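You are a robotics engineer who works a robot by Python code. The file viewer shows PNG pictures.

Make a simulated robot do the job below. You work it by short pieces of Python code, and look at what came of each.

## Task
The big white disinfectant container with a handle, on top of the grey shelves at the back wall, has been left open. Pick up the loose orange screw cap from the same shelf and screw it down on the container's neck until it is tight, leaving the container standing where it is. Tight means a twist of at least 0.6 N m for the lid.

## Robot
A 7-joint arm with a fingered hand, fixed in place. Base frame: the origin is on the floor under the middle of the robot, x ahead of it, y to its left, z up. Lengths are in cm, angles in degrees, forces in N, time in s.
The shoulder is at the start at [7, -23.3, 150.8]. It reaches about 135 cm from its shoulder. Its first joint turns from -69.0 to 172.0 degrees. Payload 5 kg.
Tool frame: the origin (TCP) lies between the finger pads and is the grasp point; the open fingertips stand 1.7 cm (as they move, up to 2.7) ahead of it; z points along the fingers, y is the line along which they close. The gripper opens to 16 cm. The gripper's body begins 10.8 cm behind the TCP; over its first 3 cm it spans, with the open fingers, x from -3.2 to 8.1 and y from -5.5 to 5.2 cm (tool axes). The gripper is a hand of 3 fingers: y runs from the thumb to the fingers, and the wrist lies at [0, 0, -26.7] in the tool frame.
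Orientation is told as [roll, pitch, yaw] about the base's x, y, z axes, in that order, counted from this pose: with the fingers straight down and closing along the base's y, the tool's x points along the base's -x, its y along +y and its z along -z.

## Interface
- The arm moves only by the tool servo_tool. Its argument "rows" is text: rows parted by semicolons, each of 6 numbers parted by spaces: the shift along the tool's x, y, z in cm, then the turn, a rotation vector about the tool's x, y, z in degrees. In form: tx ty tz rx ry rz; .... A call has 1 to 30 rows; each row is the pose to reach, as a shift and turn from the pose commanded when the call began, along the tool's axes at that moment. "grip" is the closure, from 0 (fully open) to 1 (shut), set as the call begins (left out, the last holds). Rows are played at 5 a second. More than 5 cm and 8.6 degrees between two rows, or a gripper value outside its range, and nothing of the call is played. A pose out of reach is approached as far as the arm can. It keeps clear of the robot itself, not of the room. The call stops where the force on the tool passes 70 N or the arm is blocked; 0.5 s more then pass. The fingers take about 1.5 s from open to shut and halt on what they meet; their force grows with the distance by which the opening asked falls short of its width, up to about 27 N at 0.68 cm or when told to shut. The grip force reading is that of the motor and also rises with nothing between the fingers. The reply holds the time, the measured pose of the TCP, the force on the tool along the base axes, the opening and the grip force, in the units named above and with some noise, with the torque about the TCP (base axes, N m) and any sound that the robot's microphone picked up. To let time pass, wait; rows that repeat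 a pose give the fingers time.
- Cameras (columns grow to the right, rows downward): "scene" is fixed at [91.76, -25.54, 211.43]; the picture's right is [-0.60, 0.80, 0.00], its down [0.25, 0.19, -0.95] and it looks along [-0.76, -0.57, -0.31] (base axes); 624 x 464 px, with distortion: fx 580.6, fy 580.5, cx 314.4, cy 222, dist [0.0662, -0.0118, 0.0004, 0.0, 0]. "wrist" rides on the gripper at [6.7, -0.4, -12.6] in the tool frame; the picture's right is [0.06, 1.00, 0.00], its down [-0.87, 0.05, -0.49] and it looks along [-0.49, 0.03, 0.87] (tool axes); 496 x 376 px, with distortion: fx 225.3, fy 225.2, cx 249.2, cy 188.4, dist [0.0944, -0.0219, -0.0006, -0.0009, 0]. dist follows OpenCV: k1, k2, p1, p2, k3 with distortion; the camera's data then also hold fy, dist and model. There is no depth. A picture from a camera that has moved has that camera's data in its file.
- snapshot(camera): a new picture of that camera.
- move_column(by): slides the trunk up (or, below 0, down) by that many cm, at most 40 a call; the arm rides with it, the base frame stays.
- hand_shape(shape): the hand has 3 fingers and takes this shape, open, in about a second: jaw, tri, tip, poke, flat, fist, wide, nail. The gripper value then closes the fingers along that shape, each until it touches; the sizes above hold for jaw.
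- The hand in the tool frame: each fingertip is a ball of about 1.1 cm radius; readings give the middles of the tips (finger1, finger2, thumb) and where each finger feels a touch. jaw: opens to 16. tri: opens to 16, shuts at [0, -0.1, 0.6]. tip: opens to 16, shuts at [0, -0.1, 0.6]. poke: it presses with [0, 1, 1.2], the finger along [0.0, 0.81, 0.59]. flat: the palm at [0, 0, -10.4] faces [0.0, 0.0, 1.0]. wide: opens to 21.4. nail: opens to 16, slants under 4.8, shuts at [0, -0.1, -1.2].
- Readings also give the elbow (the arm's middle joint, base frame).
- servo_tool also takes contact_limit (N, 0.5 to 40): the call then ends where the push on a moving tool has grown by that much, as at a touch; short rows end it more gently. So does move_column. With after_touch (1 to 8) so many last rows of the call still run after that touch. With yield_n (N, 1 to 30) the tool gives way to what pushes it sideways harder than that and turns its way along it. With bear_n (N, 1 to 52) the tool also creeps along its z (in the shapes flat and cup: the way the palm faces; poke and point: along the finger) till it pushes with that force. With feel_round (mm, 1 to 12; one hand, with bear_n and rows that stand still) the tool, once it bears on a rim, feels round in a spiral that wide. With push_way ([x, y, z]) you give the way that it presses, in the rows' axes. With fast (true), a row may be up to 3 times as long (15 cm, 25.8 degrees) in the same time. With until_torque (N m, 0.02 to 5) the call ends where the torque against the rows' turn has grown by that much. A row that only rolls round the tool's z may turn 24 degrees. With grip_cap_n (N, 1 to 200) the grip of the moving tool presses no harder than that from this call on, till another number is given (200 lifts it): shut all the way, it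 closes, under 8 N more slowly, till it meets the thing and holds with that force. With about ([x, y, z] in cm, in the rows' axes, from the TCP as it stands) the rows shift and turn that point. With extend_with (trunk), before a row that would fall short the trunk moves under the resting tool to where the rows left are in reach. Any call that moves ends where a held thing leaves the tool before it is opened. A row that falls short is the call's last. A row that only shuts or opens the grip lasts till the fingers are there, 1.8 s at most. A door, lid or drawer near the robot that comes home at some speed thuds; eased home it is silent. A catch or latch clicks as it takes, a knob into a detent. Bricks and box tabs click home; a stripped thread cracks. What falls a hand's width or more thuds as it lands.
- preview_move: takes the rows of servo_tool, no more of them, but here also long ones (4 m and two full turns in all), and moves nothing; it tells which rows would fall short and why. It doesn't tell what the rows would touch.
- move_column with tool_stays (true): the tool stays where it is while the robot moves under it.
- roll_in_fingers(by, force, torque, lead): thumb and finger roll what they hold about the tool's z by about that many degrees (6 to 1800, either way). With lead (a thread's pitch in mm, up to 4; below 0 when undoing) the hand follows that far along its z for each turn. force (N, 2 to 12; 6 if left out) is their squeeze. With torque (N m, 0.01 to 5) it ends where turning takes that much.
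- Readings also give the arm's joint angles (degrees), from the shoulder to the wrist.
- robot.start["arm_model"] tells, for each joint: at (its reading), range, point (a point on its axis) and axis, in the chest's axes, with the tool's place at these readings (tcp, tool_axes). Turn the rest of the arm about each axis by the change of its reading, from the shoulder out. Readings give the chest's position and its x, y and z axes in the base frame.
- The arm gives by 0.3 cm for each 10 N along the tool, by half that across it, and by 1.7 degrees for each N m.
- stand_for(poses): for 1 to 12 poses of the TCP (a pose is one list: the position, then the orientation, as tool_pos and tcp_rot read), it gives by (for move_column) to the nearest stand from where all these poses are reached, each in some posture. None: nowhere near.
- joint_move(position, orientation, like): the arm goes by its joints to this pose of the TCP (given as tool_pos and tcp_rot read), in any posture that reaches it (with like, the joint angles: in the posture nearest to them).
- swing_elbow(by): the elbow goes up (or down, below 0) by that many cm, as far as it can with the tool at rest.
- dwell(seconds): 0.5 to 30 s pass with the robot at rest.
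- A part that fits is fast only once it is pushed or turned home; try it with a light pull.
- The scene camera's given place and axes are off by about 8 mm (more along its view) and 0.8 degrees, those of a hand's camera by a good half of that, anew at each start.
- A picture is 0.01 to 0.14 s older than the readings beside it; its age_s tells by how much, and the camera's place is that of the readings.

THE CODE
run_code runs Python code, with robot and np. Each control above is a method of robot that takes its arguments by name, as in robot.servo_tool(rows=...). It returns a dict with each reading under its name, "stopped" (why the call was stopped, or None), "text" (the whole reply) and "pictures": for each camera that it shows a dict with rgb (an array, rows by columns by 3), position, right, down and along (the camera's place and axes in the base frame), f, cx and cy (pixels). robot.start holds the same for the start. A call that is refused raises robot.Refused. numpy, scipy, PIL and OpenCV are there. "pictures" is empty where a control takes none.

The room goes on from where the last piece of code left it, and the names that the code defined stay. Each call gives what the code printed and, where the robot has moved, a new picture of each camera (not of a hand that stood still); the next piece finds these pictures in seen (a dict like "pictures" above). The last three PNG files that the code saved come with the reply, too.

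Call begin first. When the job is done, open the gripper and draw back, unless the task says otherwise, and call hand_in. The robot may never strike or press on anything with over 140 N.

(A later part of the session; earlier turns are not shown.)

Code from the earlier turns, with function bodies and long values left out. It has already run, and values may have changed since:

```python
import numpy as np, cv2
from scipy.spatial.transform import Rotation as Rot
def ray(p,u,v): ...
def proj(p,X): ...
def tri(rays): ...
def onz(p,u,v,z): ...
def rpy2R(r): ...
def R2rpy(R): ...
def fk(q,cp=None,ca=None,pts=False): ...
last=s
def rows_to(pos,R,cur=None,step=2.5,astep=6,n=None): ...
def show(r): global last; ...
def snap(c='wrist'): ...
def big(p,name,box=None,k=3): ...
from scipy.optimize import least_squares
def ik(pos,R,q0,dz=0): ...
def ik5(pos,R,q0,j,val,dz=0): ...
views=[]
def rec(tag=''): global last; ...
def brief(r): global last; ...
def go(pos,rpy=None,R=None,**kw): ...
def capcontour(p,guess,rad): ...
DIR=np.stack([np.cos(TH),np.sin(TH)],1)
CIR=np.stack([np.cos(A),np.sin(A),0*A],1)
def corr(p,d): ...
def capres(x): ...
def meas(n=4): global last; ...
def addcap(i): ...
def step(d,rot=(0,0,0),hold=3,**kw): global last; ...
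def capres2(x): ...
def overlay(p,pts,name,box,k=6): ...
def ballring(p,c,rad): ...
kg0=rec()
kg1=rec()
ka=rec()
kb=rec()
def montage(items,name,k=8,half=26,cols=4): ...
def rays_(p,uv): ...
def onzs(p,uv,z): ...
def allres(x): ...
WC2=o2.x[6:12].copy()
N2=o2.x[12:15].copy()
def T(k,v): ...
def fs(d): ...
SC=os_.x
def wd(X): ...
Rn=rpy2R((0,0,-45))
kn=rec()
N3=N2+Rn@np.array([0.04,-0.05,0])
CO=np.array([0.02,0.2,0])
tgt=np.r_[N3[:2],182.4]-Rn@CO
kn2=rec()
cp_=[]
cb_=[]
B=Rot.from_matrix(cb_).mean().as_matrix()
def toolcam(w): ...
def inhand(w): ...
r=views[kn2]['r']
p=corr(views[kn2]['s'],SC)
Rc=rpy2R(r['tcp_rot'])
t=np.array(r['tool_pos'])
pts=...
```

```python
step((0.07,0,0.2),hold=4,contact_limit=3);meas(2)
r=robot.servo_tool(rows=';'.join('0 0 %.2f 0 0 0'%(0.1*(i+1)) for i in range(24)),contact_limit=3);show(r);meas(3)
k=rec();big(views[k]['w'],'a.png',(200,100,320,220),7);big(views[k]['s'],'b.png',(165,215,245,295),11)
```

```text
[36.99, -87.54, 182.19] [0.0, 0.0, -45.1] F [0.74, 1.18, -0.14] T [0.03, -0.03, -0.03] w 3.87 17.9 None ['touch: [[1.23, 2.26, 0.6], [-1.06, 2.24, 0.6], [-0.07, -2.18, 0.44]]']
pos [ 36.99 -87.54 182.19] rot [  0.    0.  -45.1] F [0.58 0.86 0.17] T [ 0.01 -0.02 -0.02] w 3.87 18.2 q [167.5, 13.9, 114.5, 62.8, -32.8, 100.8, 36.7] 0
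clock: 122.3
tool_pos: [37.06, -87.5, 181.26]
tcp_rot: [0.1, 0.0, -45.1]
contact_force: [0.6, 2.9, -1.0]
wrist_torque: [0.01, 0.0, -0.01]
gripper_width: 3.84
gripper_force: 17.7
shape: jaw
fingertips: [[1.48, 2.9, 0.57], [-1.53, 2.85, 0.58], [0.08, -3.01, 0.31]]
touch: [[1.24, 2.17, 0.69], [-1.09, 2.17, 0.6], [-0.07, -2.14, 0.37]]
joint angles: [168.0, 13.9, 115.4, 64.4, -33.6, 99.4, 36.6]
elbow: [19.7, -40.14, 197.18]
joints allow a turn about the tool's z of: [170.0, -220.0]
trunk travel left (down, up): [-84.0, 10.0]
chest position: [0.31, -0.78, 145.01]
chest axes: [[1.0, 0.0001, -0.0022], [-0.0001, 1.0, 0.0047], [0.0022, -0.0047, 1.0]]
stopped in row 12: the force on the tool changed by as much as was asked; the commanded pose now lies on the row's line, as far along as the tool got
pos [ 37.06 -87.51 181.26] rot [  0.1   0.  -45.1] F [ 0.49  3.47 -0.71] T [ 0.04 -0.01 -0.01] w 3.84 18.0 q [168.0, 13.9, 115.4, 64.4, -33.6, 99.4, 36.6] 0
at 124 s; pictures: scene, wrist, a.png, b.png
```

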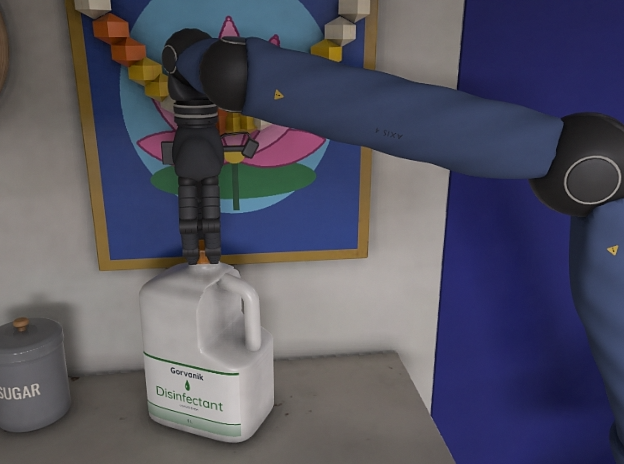

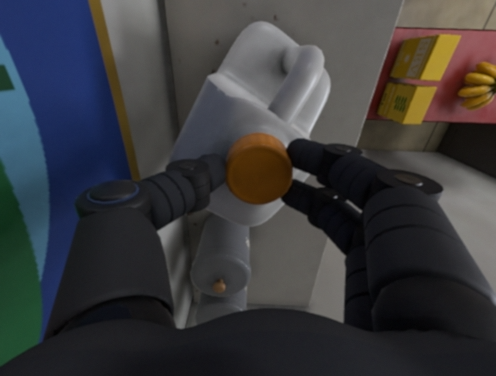

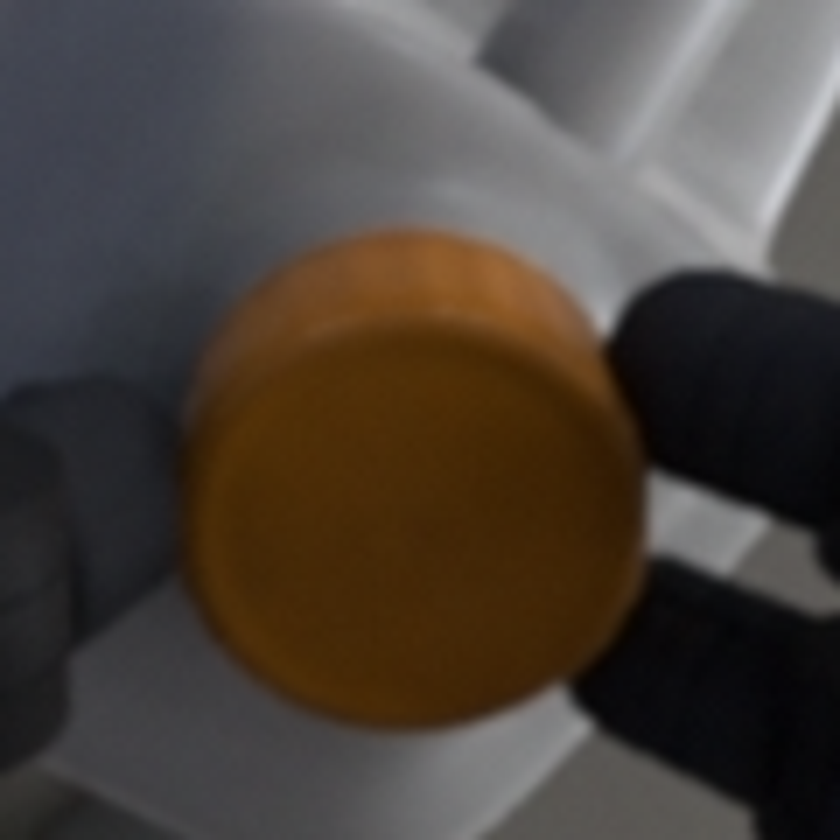

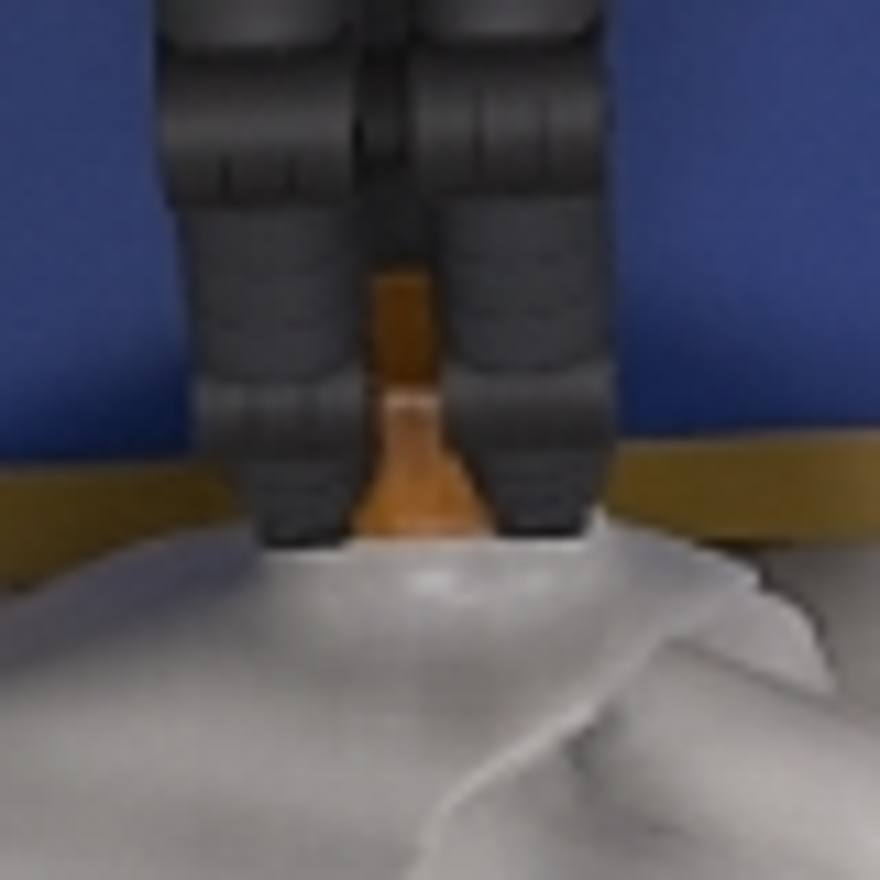

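```python
def bstep(d,rv=(0,0,0),**kw):
    Rc=rpy2R(last['tcp_rot'])
    return step(Rc.T@np.array(d,float),Rc.T@np.array(rv,float),**kw)
r=bstep((0.01,0.08,0),hold=5)
for i in range(10):
    F=np.array(r['mean force'])
    r=bstep(np.r_[np.clip(0.015*F[:2],-.08,.08),-0.1],hold=5)
    if r['mean force'][2]>3: break
k=rec();big(views[k]['w'],'a.png',(200,100,320,220),7);big(views[k]['s'],'b.png',(165,215,245,295),11)
```

```text
[37.07, -87.5, 181.26] [0.1, 0.0, -45.1] F [-0.03, 2.88, -0.69] T [0.05, 0.0, -0.03] w 3.84 17.8 None ['touch: [[1.21, 2.21, 0.63], [-1.1, 2.18, 0.66], [-0.07, -2.11, 0.39]]']
[37.07, -87.5, 181.24] [0.1, 0.0, -45.1] F [-0.17, 1.57, 1.67] T [0.04, -0.01, 0.0] w 3.84 17.2 None ['touch: [[1.18, 2.23, 0.65], [-1.05, 2.22, 0.6], [-0.04, -2.05, 0.4]]']
[37.07, -87.48, 181.22] [0.0, -0.1, -45.1] F [0.16, -0.8, 4.23] T [0.02, -0.02, 0.0] w 3.88 18.4 None ['touch: [[1.27, 2.26, 0.59], [-1.16, 2.12, 0.58], [-0.09, -2.2, 0.4]]']
at 128 s; pictures: scene, wrist, a.png, b.png
```

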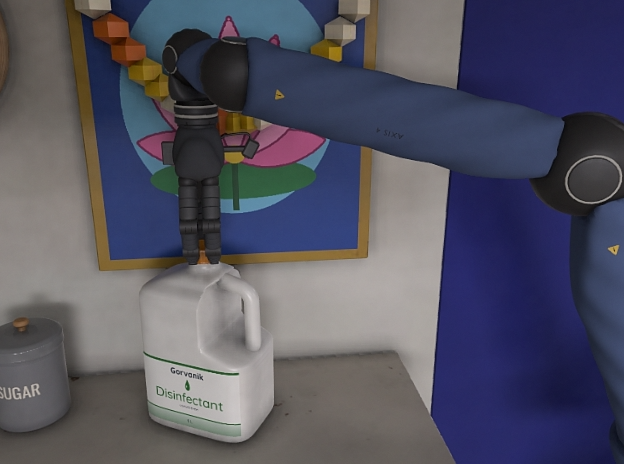

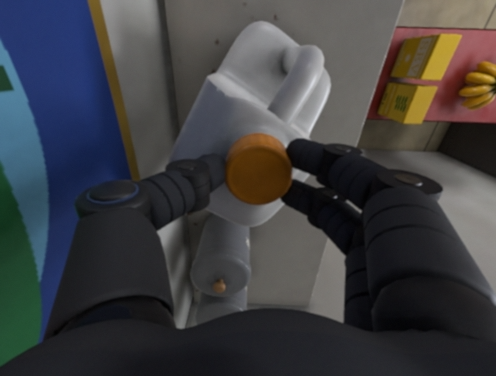

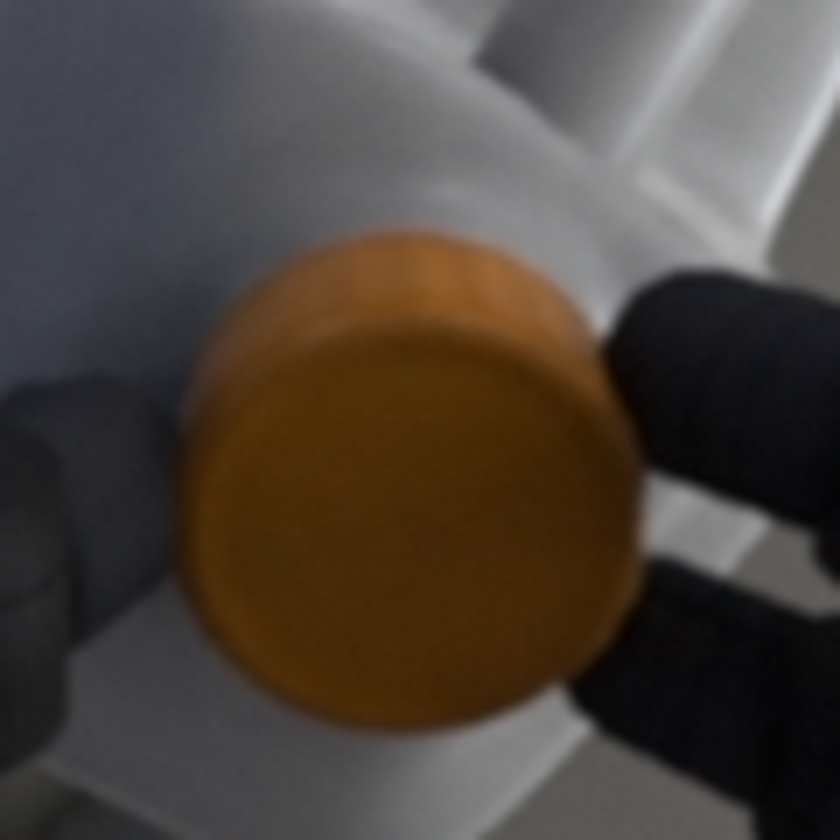

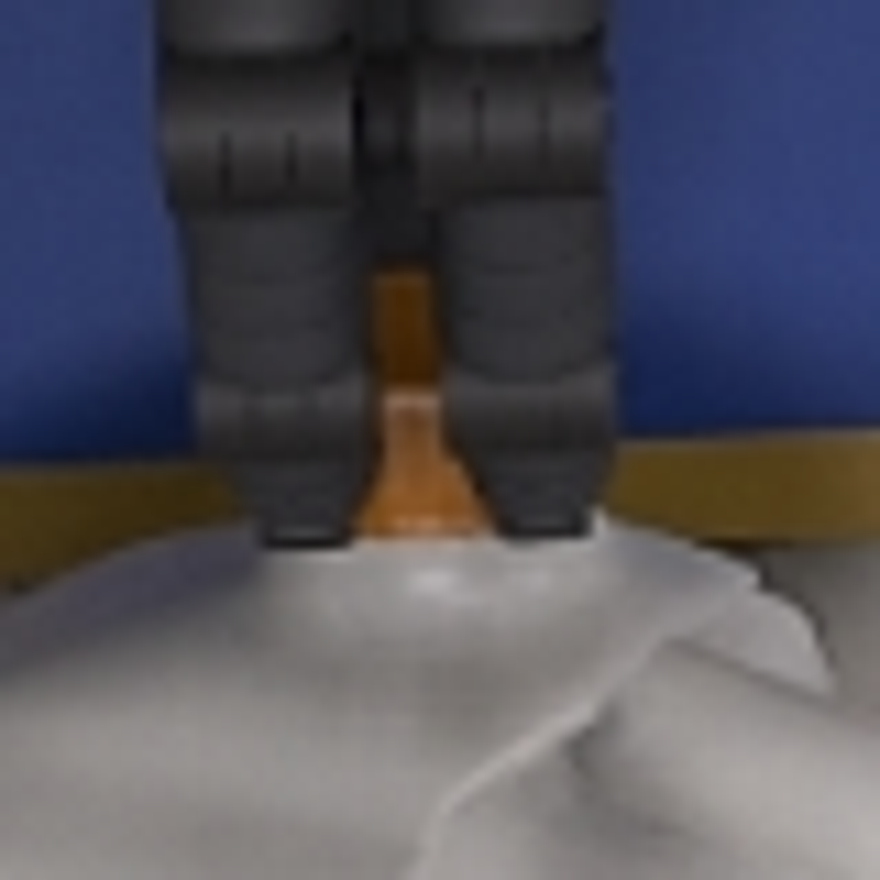

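```python
def turn(a,da=3,bear=5,ut=0.3,hold=3,**kw):
    n=int(np.ceil(abs(a)/da))
    rows=['0 0 0 0 0 %.2f'%(a*(i+1)/n) for i in range(n)];rows+=[rows[-1]]*hold
    if bear: kw['bear_n']=bear
    if ut: kw['until_torque']=ut
    r=robot.servo_tool(rows=';'.join(rows),about=[0.03,0.24,0],**kw)
    global last
    last=r
    print(r['tool_pos'],r['tcp_rot'],'F',r.get('mean force',r['contact_force']),'T',r['wrist_torque'],'w',r['gripper_width'],r['gripper_force'],'q7',r['joint angles'][6],r['stopped'],[l for l in r['text'].split('\n') if 'sound' in l or 'heard' in l])
    return r
r=turn(15);print(r['text']);r=turn(15)
k=rec();big(views[k]['w'],'a.png',(200,100,320,220),7);big(views[k]['s'],'b.png',(165,215,245,295),11)
```

```text
[36.89, -87.46, 181.14] [0.0, -0.2, -59.6] F [-0.28, -0.52, 4.27] T [-0.02, 0.01, 0.05] w 3.84 17.9 q7 43.5 None []
clock: 129.9
tool_pos: [36.89, -87.46, 181.14]
tcp_rot: [0.0, -0.2, -59.6]
contact_force: [-1.0, -0.1, 5.2]
mean force: [-0.28, -0.52, 4.27]
wrist_torque: [-0.02, 0.01, 0.05]
gripper_width: 3.84
gripper_force: 17.9
shape: jaw
fingertips: [[1.48, 2.9, 0.57], [-1.53, 2.85, 0.58], [-0.01, -3.07, 0.39]]
touch: [[1.21, 2.14, 0.63], [-1.12, 2.21, 0.58], [-0.13, -2.09, 0.36]]
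joint angles: [166.5, 13.9, 114.7, 63.5, -40.8, 100.4, 43.5]
elbow: [21.19, -40.01, 197.04]
joints allow a turn about the tool's z of: [160.0, -230.0]
trunk travel left (down, up): [-84.0, 10.0]
chest position: [0.28, -0.82, 145.02]
chest axes: [[1.0, 0.0, -0.002], [0.0, 1.0, 0.005], [0.002, -0.005, 1.0]]
[36.86, -87.42, 181.12] [0.2, -0.3, -74.6] F [0.06, -0.57, 5.18] T [0.01, 0.02, 0.06] w 3.84 18.5 q7 50.3 None []
at 132 s; pictures: scene, wrist, a.png, b.png
```

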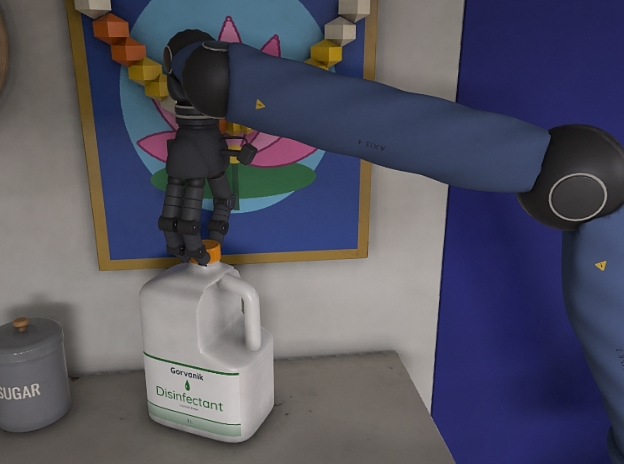

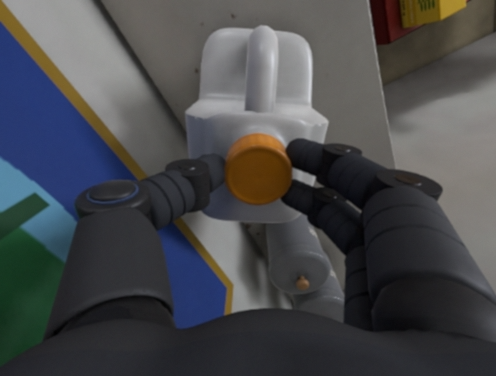

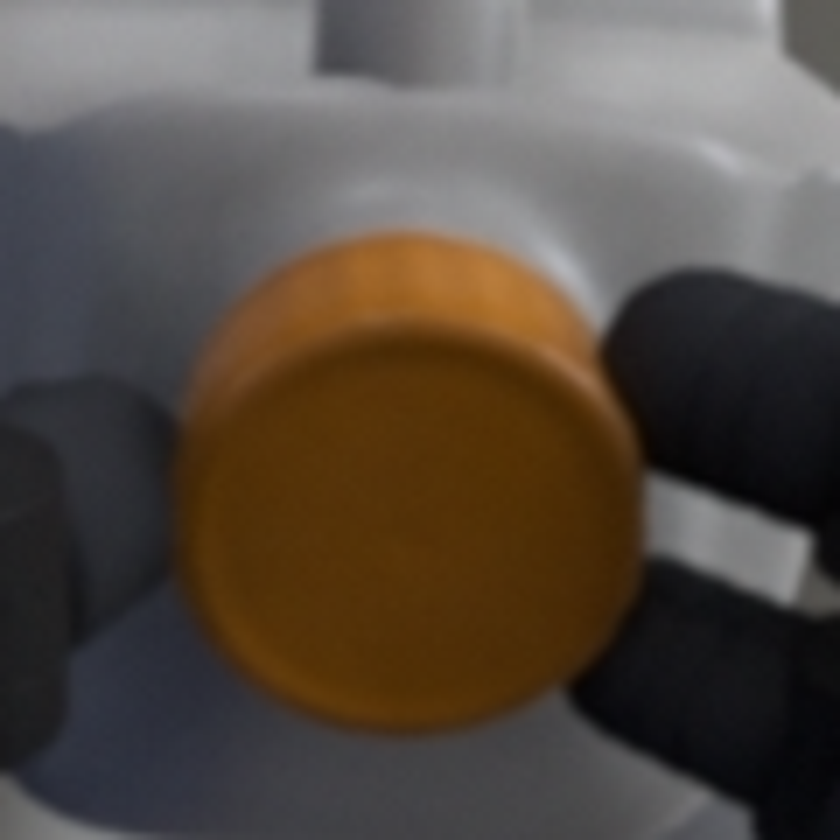

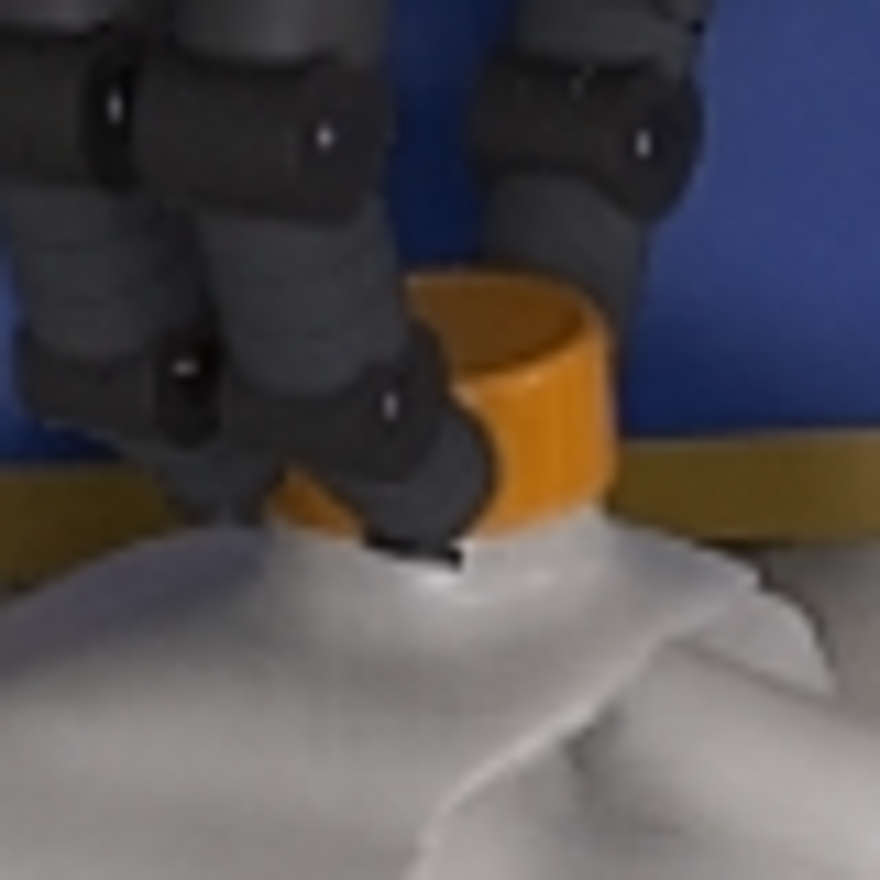

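```python
def easy(r):
    F=np.array(r.get('mean force',r['contact_force']))
    if np.linalg.norm(F[:2])>1.5: bstep(np.r_[np.clip(0.02*F[:2],-.1,.1),0],hold=4)
for i in range(3):
    r=turn(20,da=4)
    if r['stopped']: break
    easy(r)
print(r['joint angles'])
k=rec();big(views[k]['w'],'a.png',(200,100,320,220),7);big(views[k]['s'],'b.png',(165,215,245,295),11)
```

```text
[36.95, -87.39, 181.09] [0.3, -0.4, -94.8] F [-0.29, -1.24, 5.69] T [0.06, -0.01, 0.03] w 3.84 17.4 q7 59.4 None []
[36.97, -87.34, 181.06] [0.2, 0.1, -114.6] F [0.31, -1.69, 4.74] T [-0.02, 0.01, 0.04] w 3.87 17.7 q7 69.3 None []
[36.98, -87.34, 181.05] [0.1, 0.1, -114.7] F [0.85, -2.53, 4.46] T [0.0, 0.0, 0.01] w 3.89 17.3 None ['touch: [[1.21, 2.2, 0.65], [-1.14, 2.22, 0.48], [-0.07, -2.16, 0.35]]']
[37.03, -87.15, 181.07] [0.2, 0.2, -134.8] F [0.6, -2.02, 5.08] T [0.0, 0.02, 0.06] w 3.89 18.2 q7 82.8 None []
[37.03, -87.14, 181.05] [0.2, 0.2, -134.8] F [0.42, -2.83, 5.2] T [0.01, 0.04, -0.01] w 3.94 17.4 None ['touch: [[1.13, 2.19, 0.64], [-1.06, 2.16, 0.51], [-0.07, -2.16, 0.46]]']
[153.9, 15.4, 99.7, 58.1, -64.8, 116.2, 82.8]
at 140 s; pictures: scene, wrist, a.png, b.png
```

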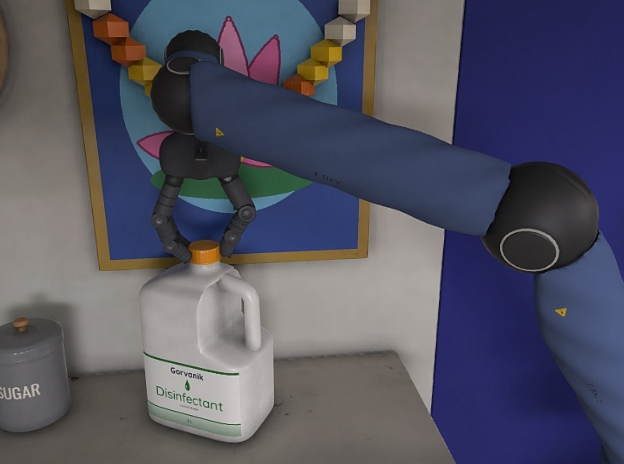

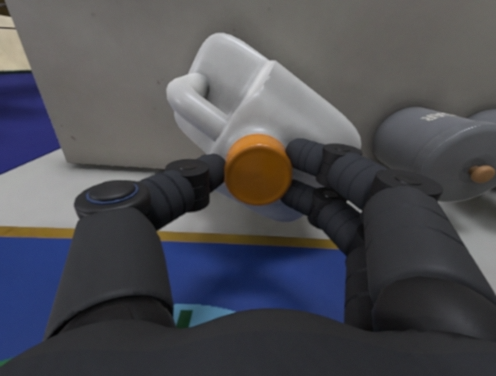

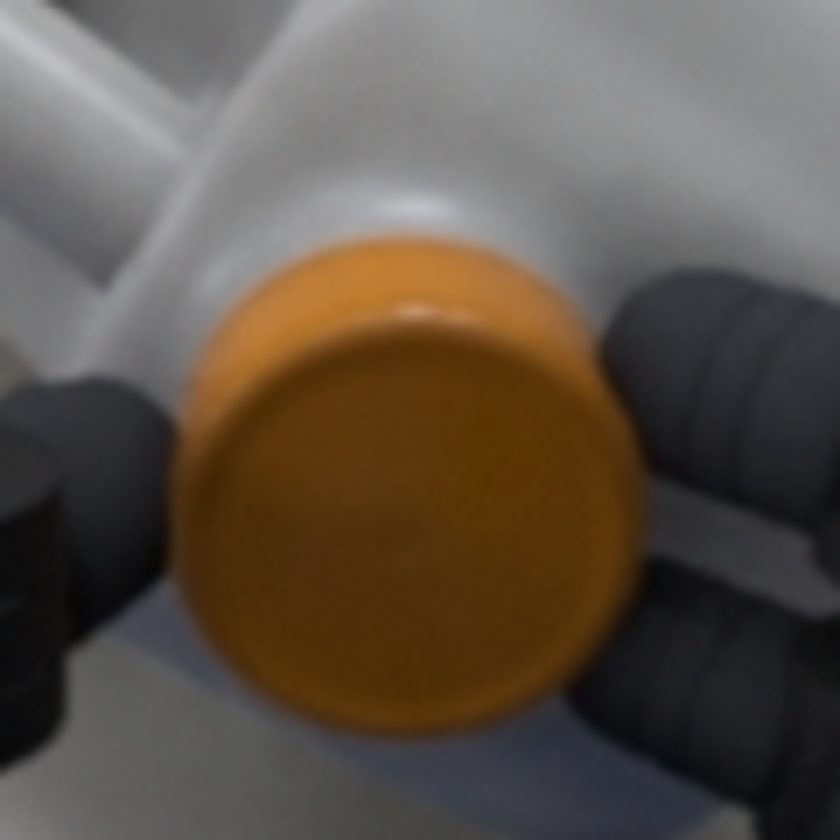

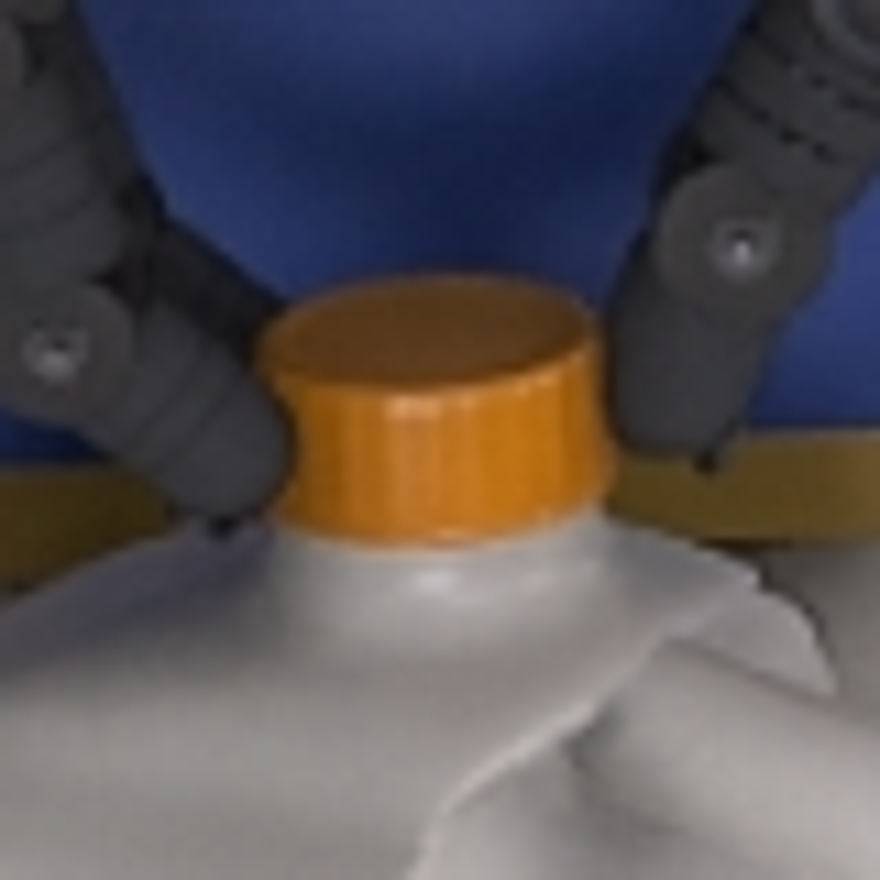

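```python
r=bstep((0.0,-0.08,0),hold=5)
for i in range(4):
    r=turn(18,da=4,hold=4)
    if r['stopped'] or r['joint angles'][6]>150: break
    easy(r)
print(r['joint angles'])
k=rec();big(views[k]['w'],'a.png',(200,100,320,220),7);big(views[k]['s'],'b.png',(165,215,245,295),11)
```

```text
[37.05, -87.16, 181.05] [0.1, 0.2, -134.8] F [-1.24, -0.2, 4.1] T [-0.02, 0.05, 0.03] w 3.93 17.9 None ['touch: [[1.15, 2.17, 0.57], [-1.12, 2.18, 0.55], [-0.12, -2.14, 0.44]]']
[37.01, -87.21, 181.0] [0.1, 0.3, -152.6] F [-2.26, 1.22, 4.78] T [0.04, 0.05, 0.03] w 3.93 17.8 q7 100.7 None []
[37.0, -87.21, 181.0] [0.1, 0.3, -152.6] F [-1.38, 0.6, 3.93] T [0.06, 0.04, 0.03] w 3.91 18.7 None ['touch: [[1.17, 2.15, 0.64], [-1.12, 2.2, 0.5], [-0.16, -2.2, 0.39]]']
[37.05, -87.18, 180.99] [0.1, 0.3, -170.6] F [-2.96, 1.11, 4.42] T [0.02, 0.0, 0.04] w 3.88 18.2 q7 119.2 None []
[37.03, -87.16, 180.98] [0.1, 0.3, -170.5] F [0.1, -0.11, 6.53] T [-0.02, -0.02, 0.05] w 3.87 18.3 None ['touch: [[1.23, 2.21, 0.54], [-1.04, 2.24, 0.53], [0.05, -2.25, 0.32]]']
[37.1, -87.15, 181.03] [0.0, 0.2, 171.3] F [-0.42, 1.44, 4.77] T [-0.05, -0.05, 0.07] w 3.83 18.4 q7 136.9 None []
[37.15, -87.16, 181.03] [-0.2, 0.2, 153.3] F [-1.03, 0.71, 4.83] T [-0.03, -0.03, 0.06] w 3.86 18.1 q7 154.8 None []
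[153.7, 15.5, 99.8, 58.0, -64.8, 116.2, 154.8]
at 152 s; pictures: scene, wrist, a.png, b.png
```

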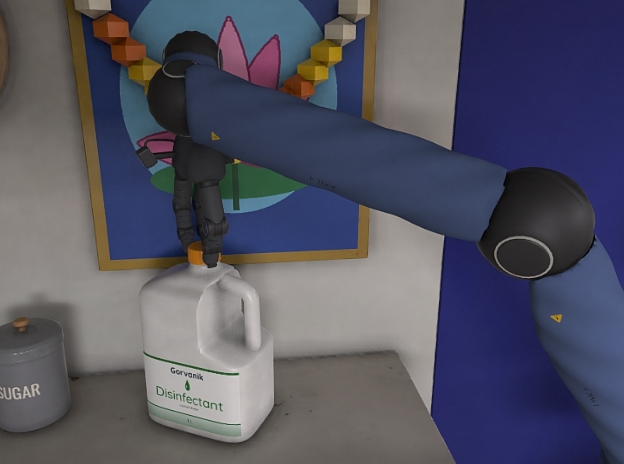

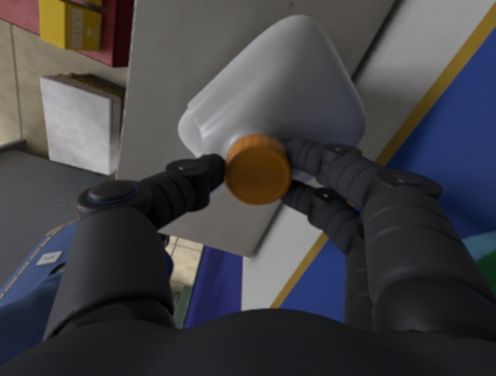

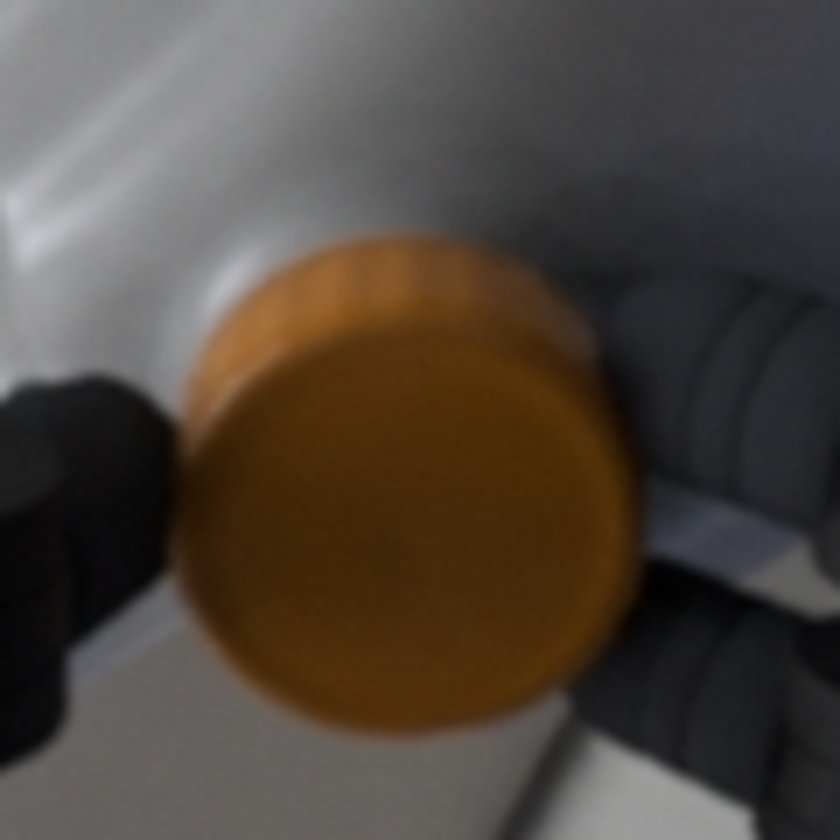

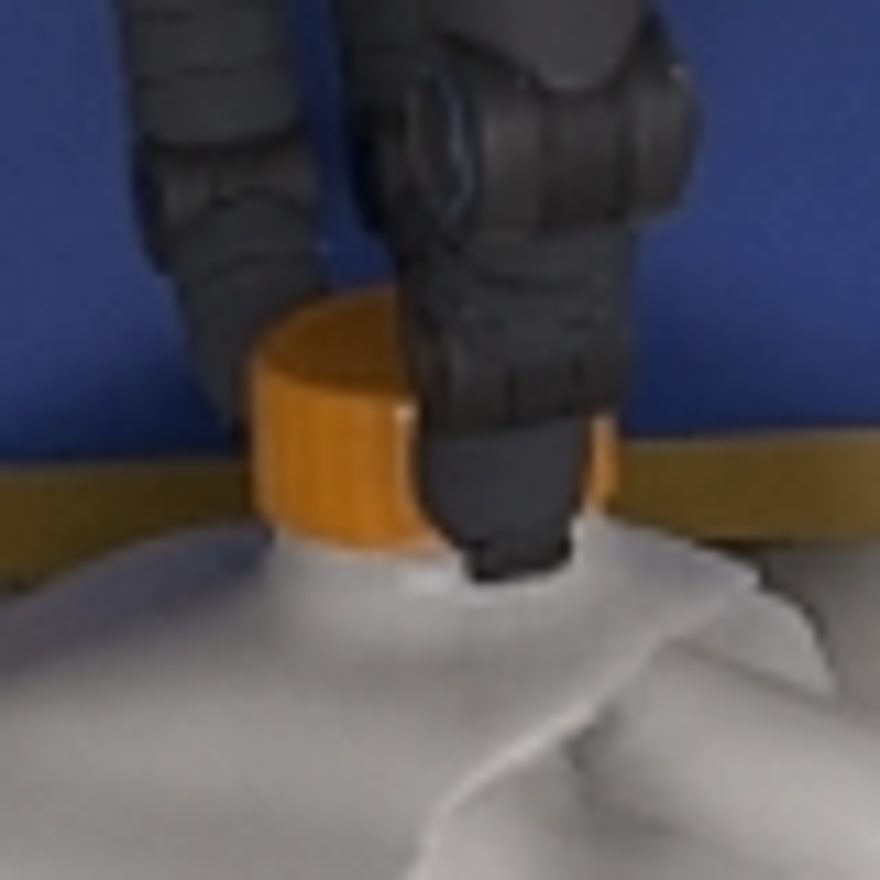

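```python
r=bstep((0,0,0.12),hold=4)
r=step((0,0,0),hold=6,grip=0.6);meas(2)
k=rec();big(views[k]['w'],'a.png',(170,100,350,230),6);big(views[k]['s'],'b.png',(165,215,245,295),11)
```

```text
[37.27, -87.23, 180.89] [-0.2, 0.1, 153.3] F [-1.42, 3.25, 1.9] T [-0.04, 0.0, 0.01] w 3.86 18.7 None ['touch: [[1.22, 2.21, 0.58], [-1.1, 2.14, 0.41], [-0.02, -2.23, 0.47]]']
[37.22, -87.22, 181.01] [-0.3, 0.1, 153.2] F [-0.5, 0.46, 0.5] T [0.01, 0.0, 0.0] w 6.39 0.0 None []
pos [ 37.22 -87.22 181.01] rot [ -0.3   0.1 153.2] F [ 0.11  0.05 -0.01] T [-0.03 -0.01  0.  ] w 6.39 0.0 q [154.5, 15.3, 100.9, 58.2, -64.2, 115.2, 156.3] 0
at 156 s; pictures: scene, wrist, a.png, b.png
```

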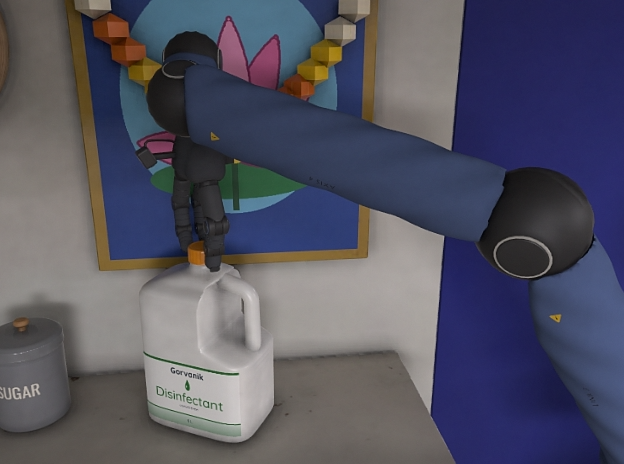

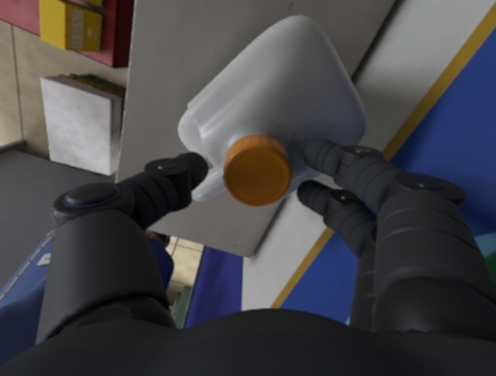

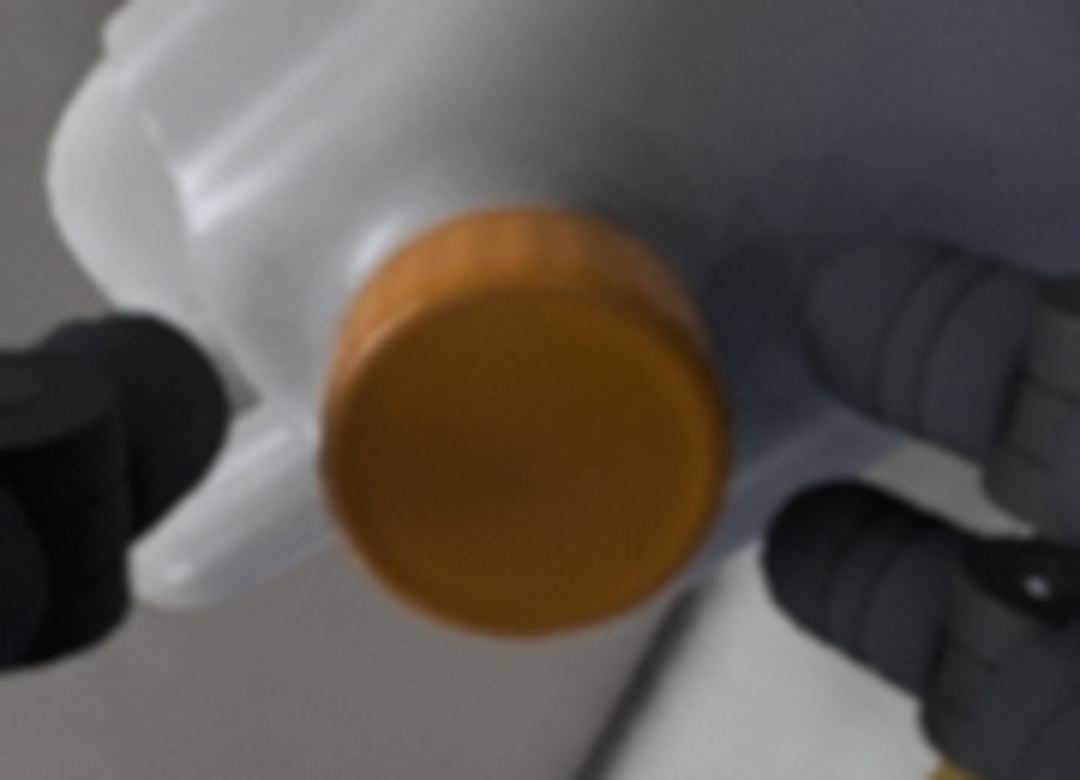

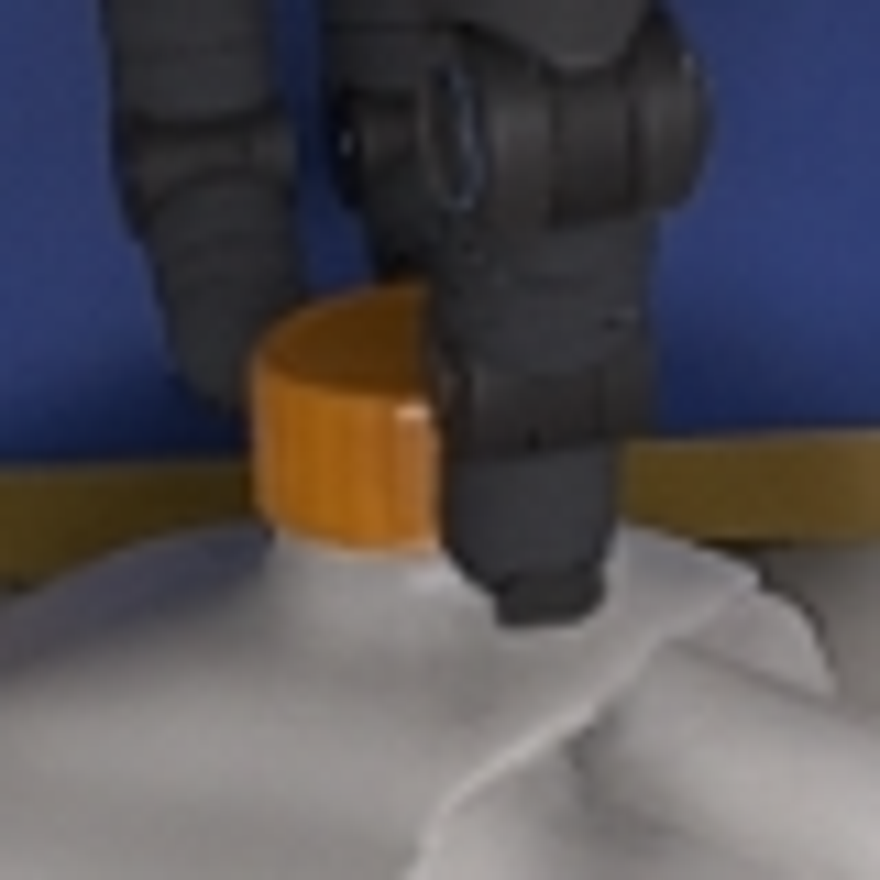

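```python
C=np.array([37.2,-87.35])
def around(yaw,z,**kw):
    R=rpy2R((0,0,yaw));t=np.r_[C,z]-R@np.array([0.03,0.24,0])
    return go(t,R=R,**kw)
around(-150,181.0,astep=5,contact_limit=5)
around(-95,181.0,astep=5,contact_limit=5)
around(-42,180.9,astep=5,contact_limit=5);meas(3)
k=rec();print(inhand(views[k]['w']))
big(views[k]['w'],'a.png',(170,100,350,230),6);big(views[k]['s'],'b.png',(165,215,245,295),11)
```

```text
{'clock': 159.1, 'tool_pos': [37.21, -87.18, 180.84], 'tcp_rot': [0.2, 0.0, -150.1], 'contact_force': [0.4, -0.8, -0.9], 'wrist_torque': [-0.02, 0.0, 0.03], 'gripper_width': 6.39, 'gripper_force': 0.1, 'joint angles': [165.0, 13.9, 114.0, 63.1, -47.4, 101.3, 126.9], 'stopped': None}
{'clock': 162.0, 'tool_pos': [36.84, -87.35, 181.07], 'tcp_rot': [-0.3, 0.1, -94.8], 'contact_force': [0.0, 0.0, -1.3], 'wrist_torque': [-0.03, -0.02, -0.01], 'gripper_width': 6.39, 'gripper_force': 0.0, 'joint angles': [170.0, 13.3, 115.9, 66.4, -22.9, 97.8, 97.2], 'stopped': None}
{'clock': 164.7, 'tool_pos': [37.02, -87.53, 180.86], 'tcp_rot': [0.1, -0.1, -42.1], 'contact_force': [0.1, -0.4, 0.2], 'wrist_torque': [0.01, 0.01, 0.0], 'gripper_width': 6.39, 'gripper_force': 0.0, 'joint angles': [170.2, 13.5, 116.2, 66.2, -23.7, 97.5, 44.1], 'stopped': None}
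pos [ 37.05 -87.52 180.87] rot [  0.   -0.2 -42.2] F [-0.21 -0.1  -0.09] T [0.02 0.   0.  ] w 6.39 0.1 q [170.2, 13.5, 116.3, 66.2, -23.7, 97.5, 44.2] 0
(array([-0.  ,  0.24, -0.76]), np.float64(1.1803808635291944))
at 167 s; pictures: scene, wrist, a.png, b.png
```

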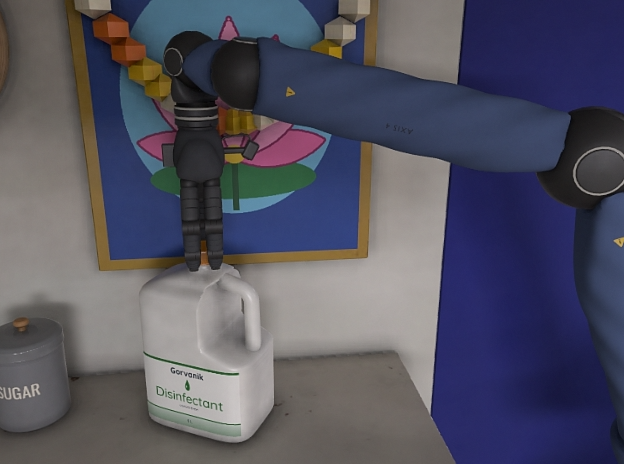

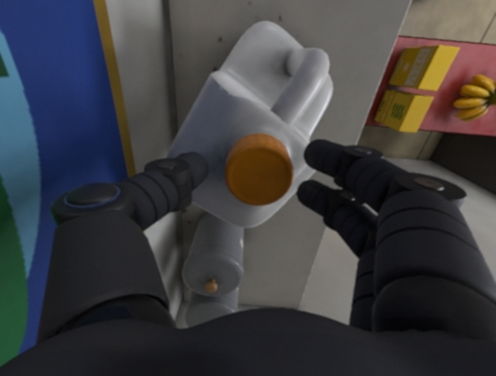

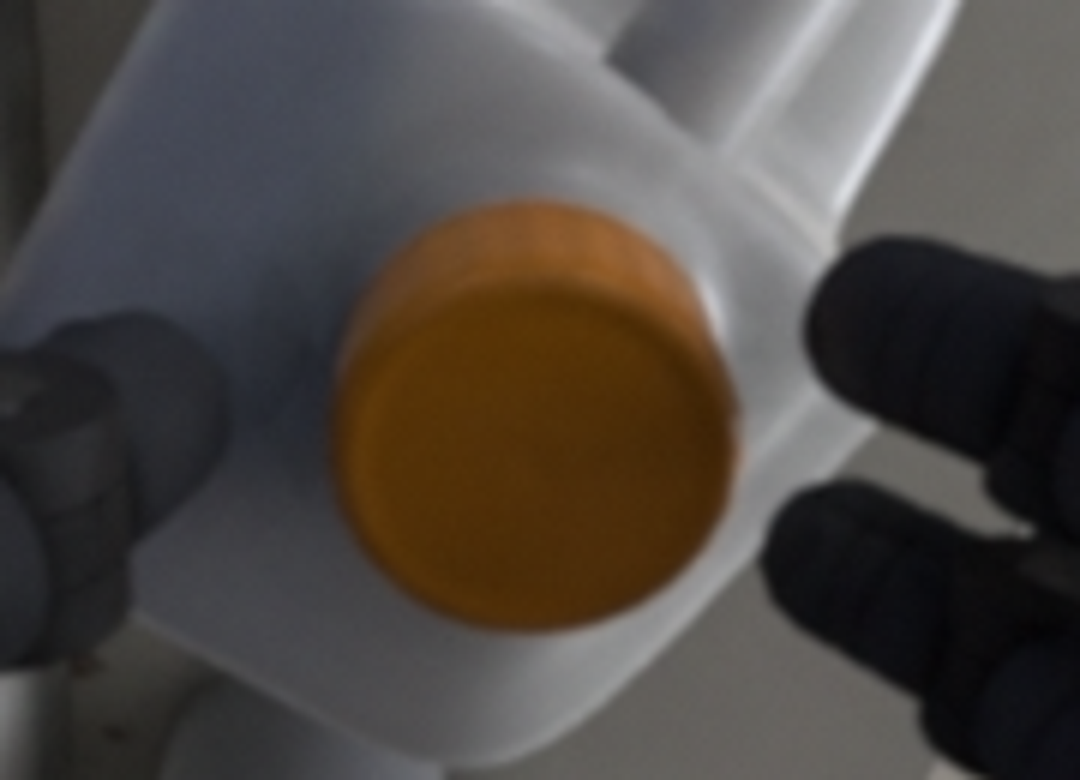

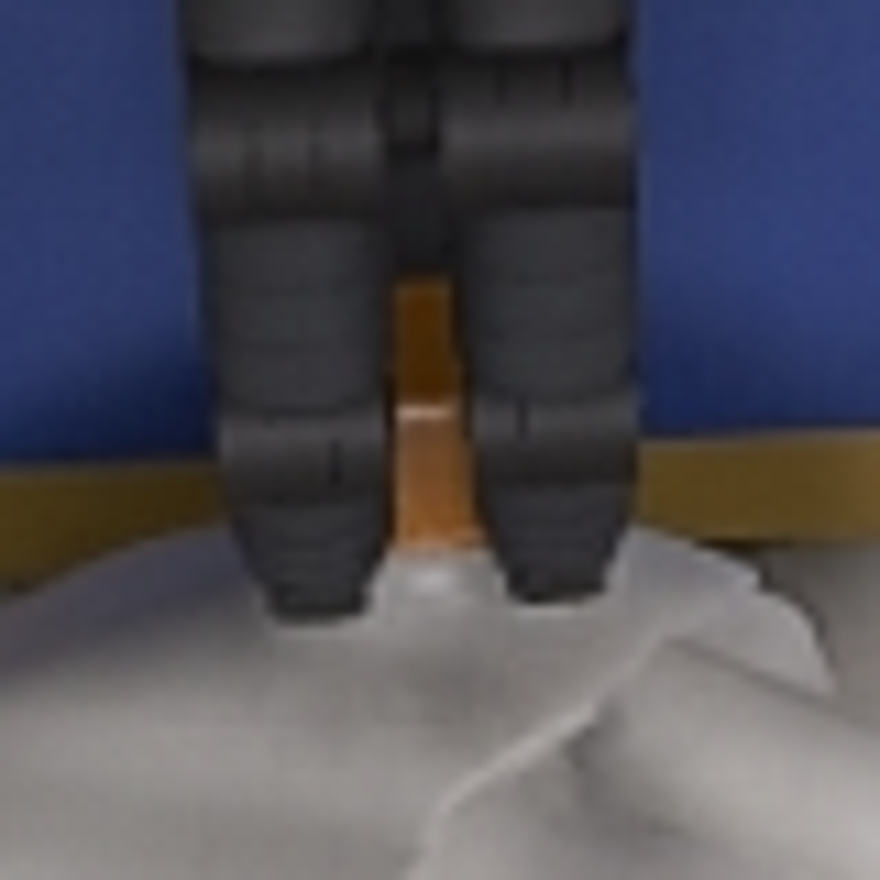

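```python
r=bstep((0,0,-0.05),hold=3)
r=step((0,0,0),hold=8,grip=1.0,grip_cap_n=7)
r=step((0,0,0),hold=6,grip=1.0,grip_cap_n=200);easy(r)
Sref=snap('scene')
for i in range(7):
    r=turn(20,da=3,hold=4,bear=6,ut=0.25)
    if r['stopped'] or r['joint angles'][6]>140: break
    easy(r)
print(r['text'])
k=rec();big(views[k]['w'],'a.png',(200,100,320,220),7);big(views[k]['s'],'b.png',(165,215,245,295),11)
```

```text
[37.06, -87.58, 180.79] [0.0, -0.2, -42.2] F [-0.01, -0.19, -0.41] T [0.01, -0.02, -0.05] w 6.39 0.0 None []
[37.06, -87.58, 180.75] [0.1, -0.2, -42.2] F [0.18, 0.14, -0.02] T [0.0, -0.03, 0.02] w 3.96 7.1 None ['touch: [[1.06, 2.32, 0.59], [-0.96, 2.35, 0.61], [0.09, -2.23, 0.5]]']
[37.16, -87.56, 180.71] [0.1, -0.2, -42.2] F [-0.11, 0.06, -0.05] T [0.01, 0.03, 0.04] w 3.85 26.7 None ['touch: [[1.15, 2.27, 0.57], [-0.96, 2.34, 0.64], [0.09, -2.16, 0.49]]']
[36.94, -87.5, 180.67] [0.1, -0.4, -62.2] F [0.75, -2.96, 5.67] T [-0.01, -0.02, 0.04] w 3.92 26.8 q7 54.0 None []
[36.95, -87.52, 180.67] [0.1, -0.4, -62.2] F [-0.51, -0.95, 5.15] T [-0.01, 0.03, 0.07] w 3.92 27.0 None ['touch: [[1.07, 2.37, 0.54], [-1.01, 2.19, 0.61], [0.11, -2.22, 0.36]]']
[36.91, -87.48, 180.64] [0.0, -0.1, -82.0] F [-1.47, 0.41, 5.51] T [0.04, 0.0, 0.02] w 3.91 26.9 q7 63.3 None []
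[36.89, -87.47, 180.64] [0.0, -0.2, -81.9] F [1.07, -1.44, 6.12] T [0.04, -0.06, 0.07] w 3.91 26.8 None ['touch: [[1.09, 2.24, 0.64], [-0.91, 2.29, 0.62], [0.13, -2.21, 0.31]]']
[36.89, -87.35, 180.5] [0.3, -0.2, -102.0] F [0.8, -2.31, 6.14] T [0.01, -0.01, 0.03] w 3.91 26.8 q7 72.2 None []
[36.89, -87.35, 180.5] [0.3, -0.2, -102.0] F [1.04, -2.25, 6.55] T [0.0, -0.01, 0.04] w 3.88 26.4 None ['touch: [[1.1, 2.43, 0.56], [-1.0, 2.37, 0.55], [0.05, -2.27, 0.37]]']
[36.93, -87.28, 180.7] [0.3, -0.3, -122.1] F [-1.28, 0.46, 5.82] T [0.05, 0.01, 0.03] w 3.88 27.2 q7 81.5 None []
[36.94, -87.25, 180.71] [0.4, -0.1, -131.6] F [-2.9, 2.1, 1.1] T [0.0, 0.0, 0.09] w 3.88 26.4 q7 86.0 stopped in row 5: the torque grew by the amount asked; the commanded pose is now the measured one []
clock: 185.5
tool_pos: [36.94, -87.25, 180.71]
tcp_rot: [0.4, -0.1, -131.6]
contact_force: [-2.9, 2.1, 1.1]
wrist_torque: [0.0, 0.0, 0.09]
gripper_width: 3.88
gripper_force: 26.4
shape: jaw
fingertips: [[1.57, 2.96, 0.55], [-1.5, 2.82, 0.58], [-0.03, -2.97, 0.42]]
touch: [[1.01, 2.32, 0.63], [-1.06, 2.2, 0.63], [0.09, -2.18, 0.39]]
joint angles: [157.4, 15.0, 105.3, 59.3, -63.0, 110.4, 86.0]
elbow: [28.41, -41.5, 193.95]
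joints allow a turn about the tool's z of: [90.0, -300.0]
trunk travel left (down, up): [-83.9, 10.1]
chest position: [0.33, -0.77, 144.94]
chest axes: [[1.0, 0.0, -0.002], [0.0, 1.0, 0.005], [0.002, -0.005, 1.0]]
stopped in row 5: the torque grew by the amount asked; the commanded pose is now the measured one
at 186 s; pictures: scene, wrist, a.png, b.png
```

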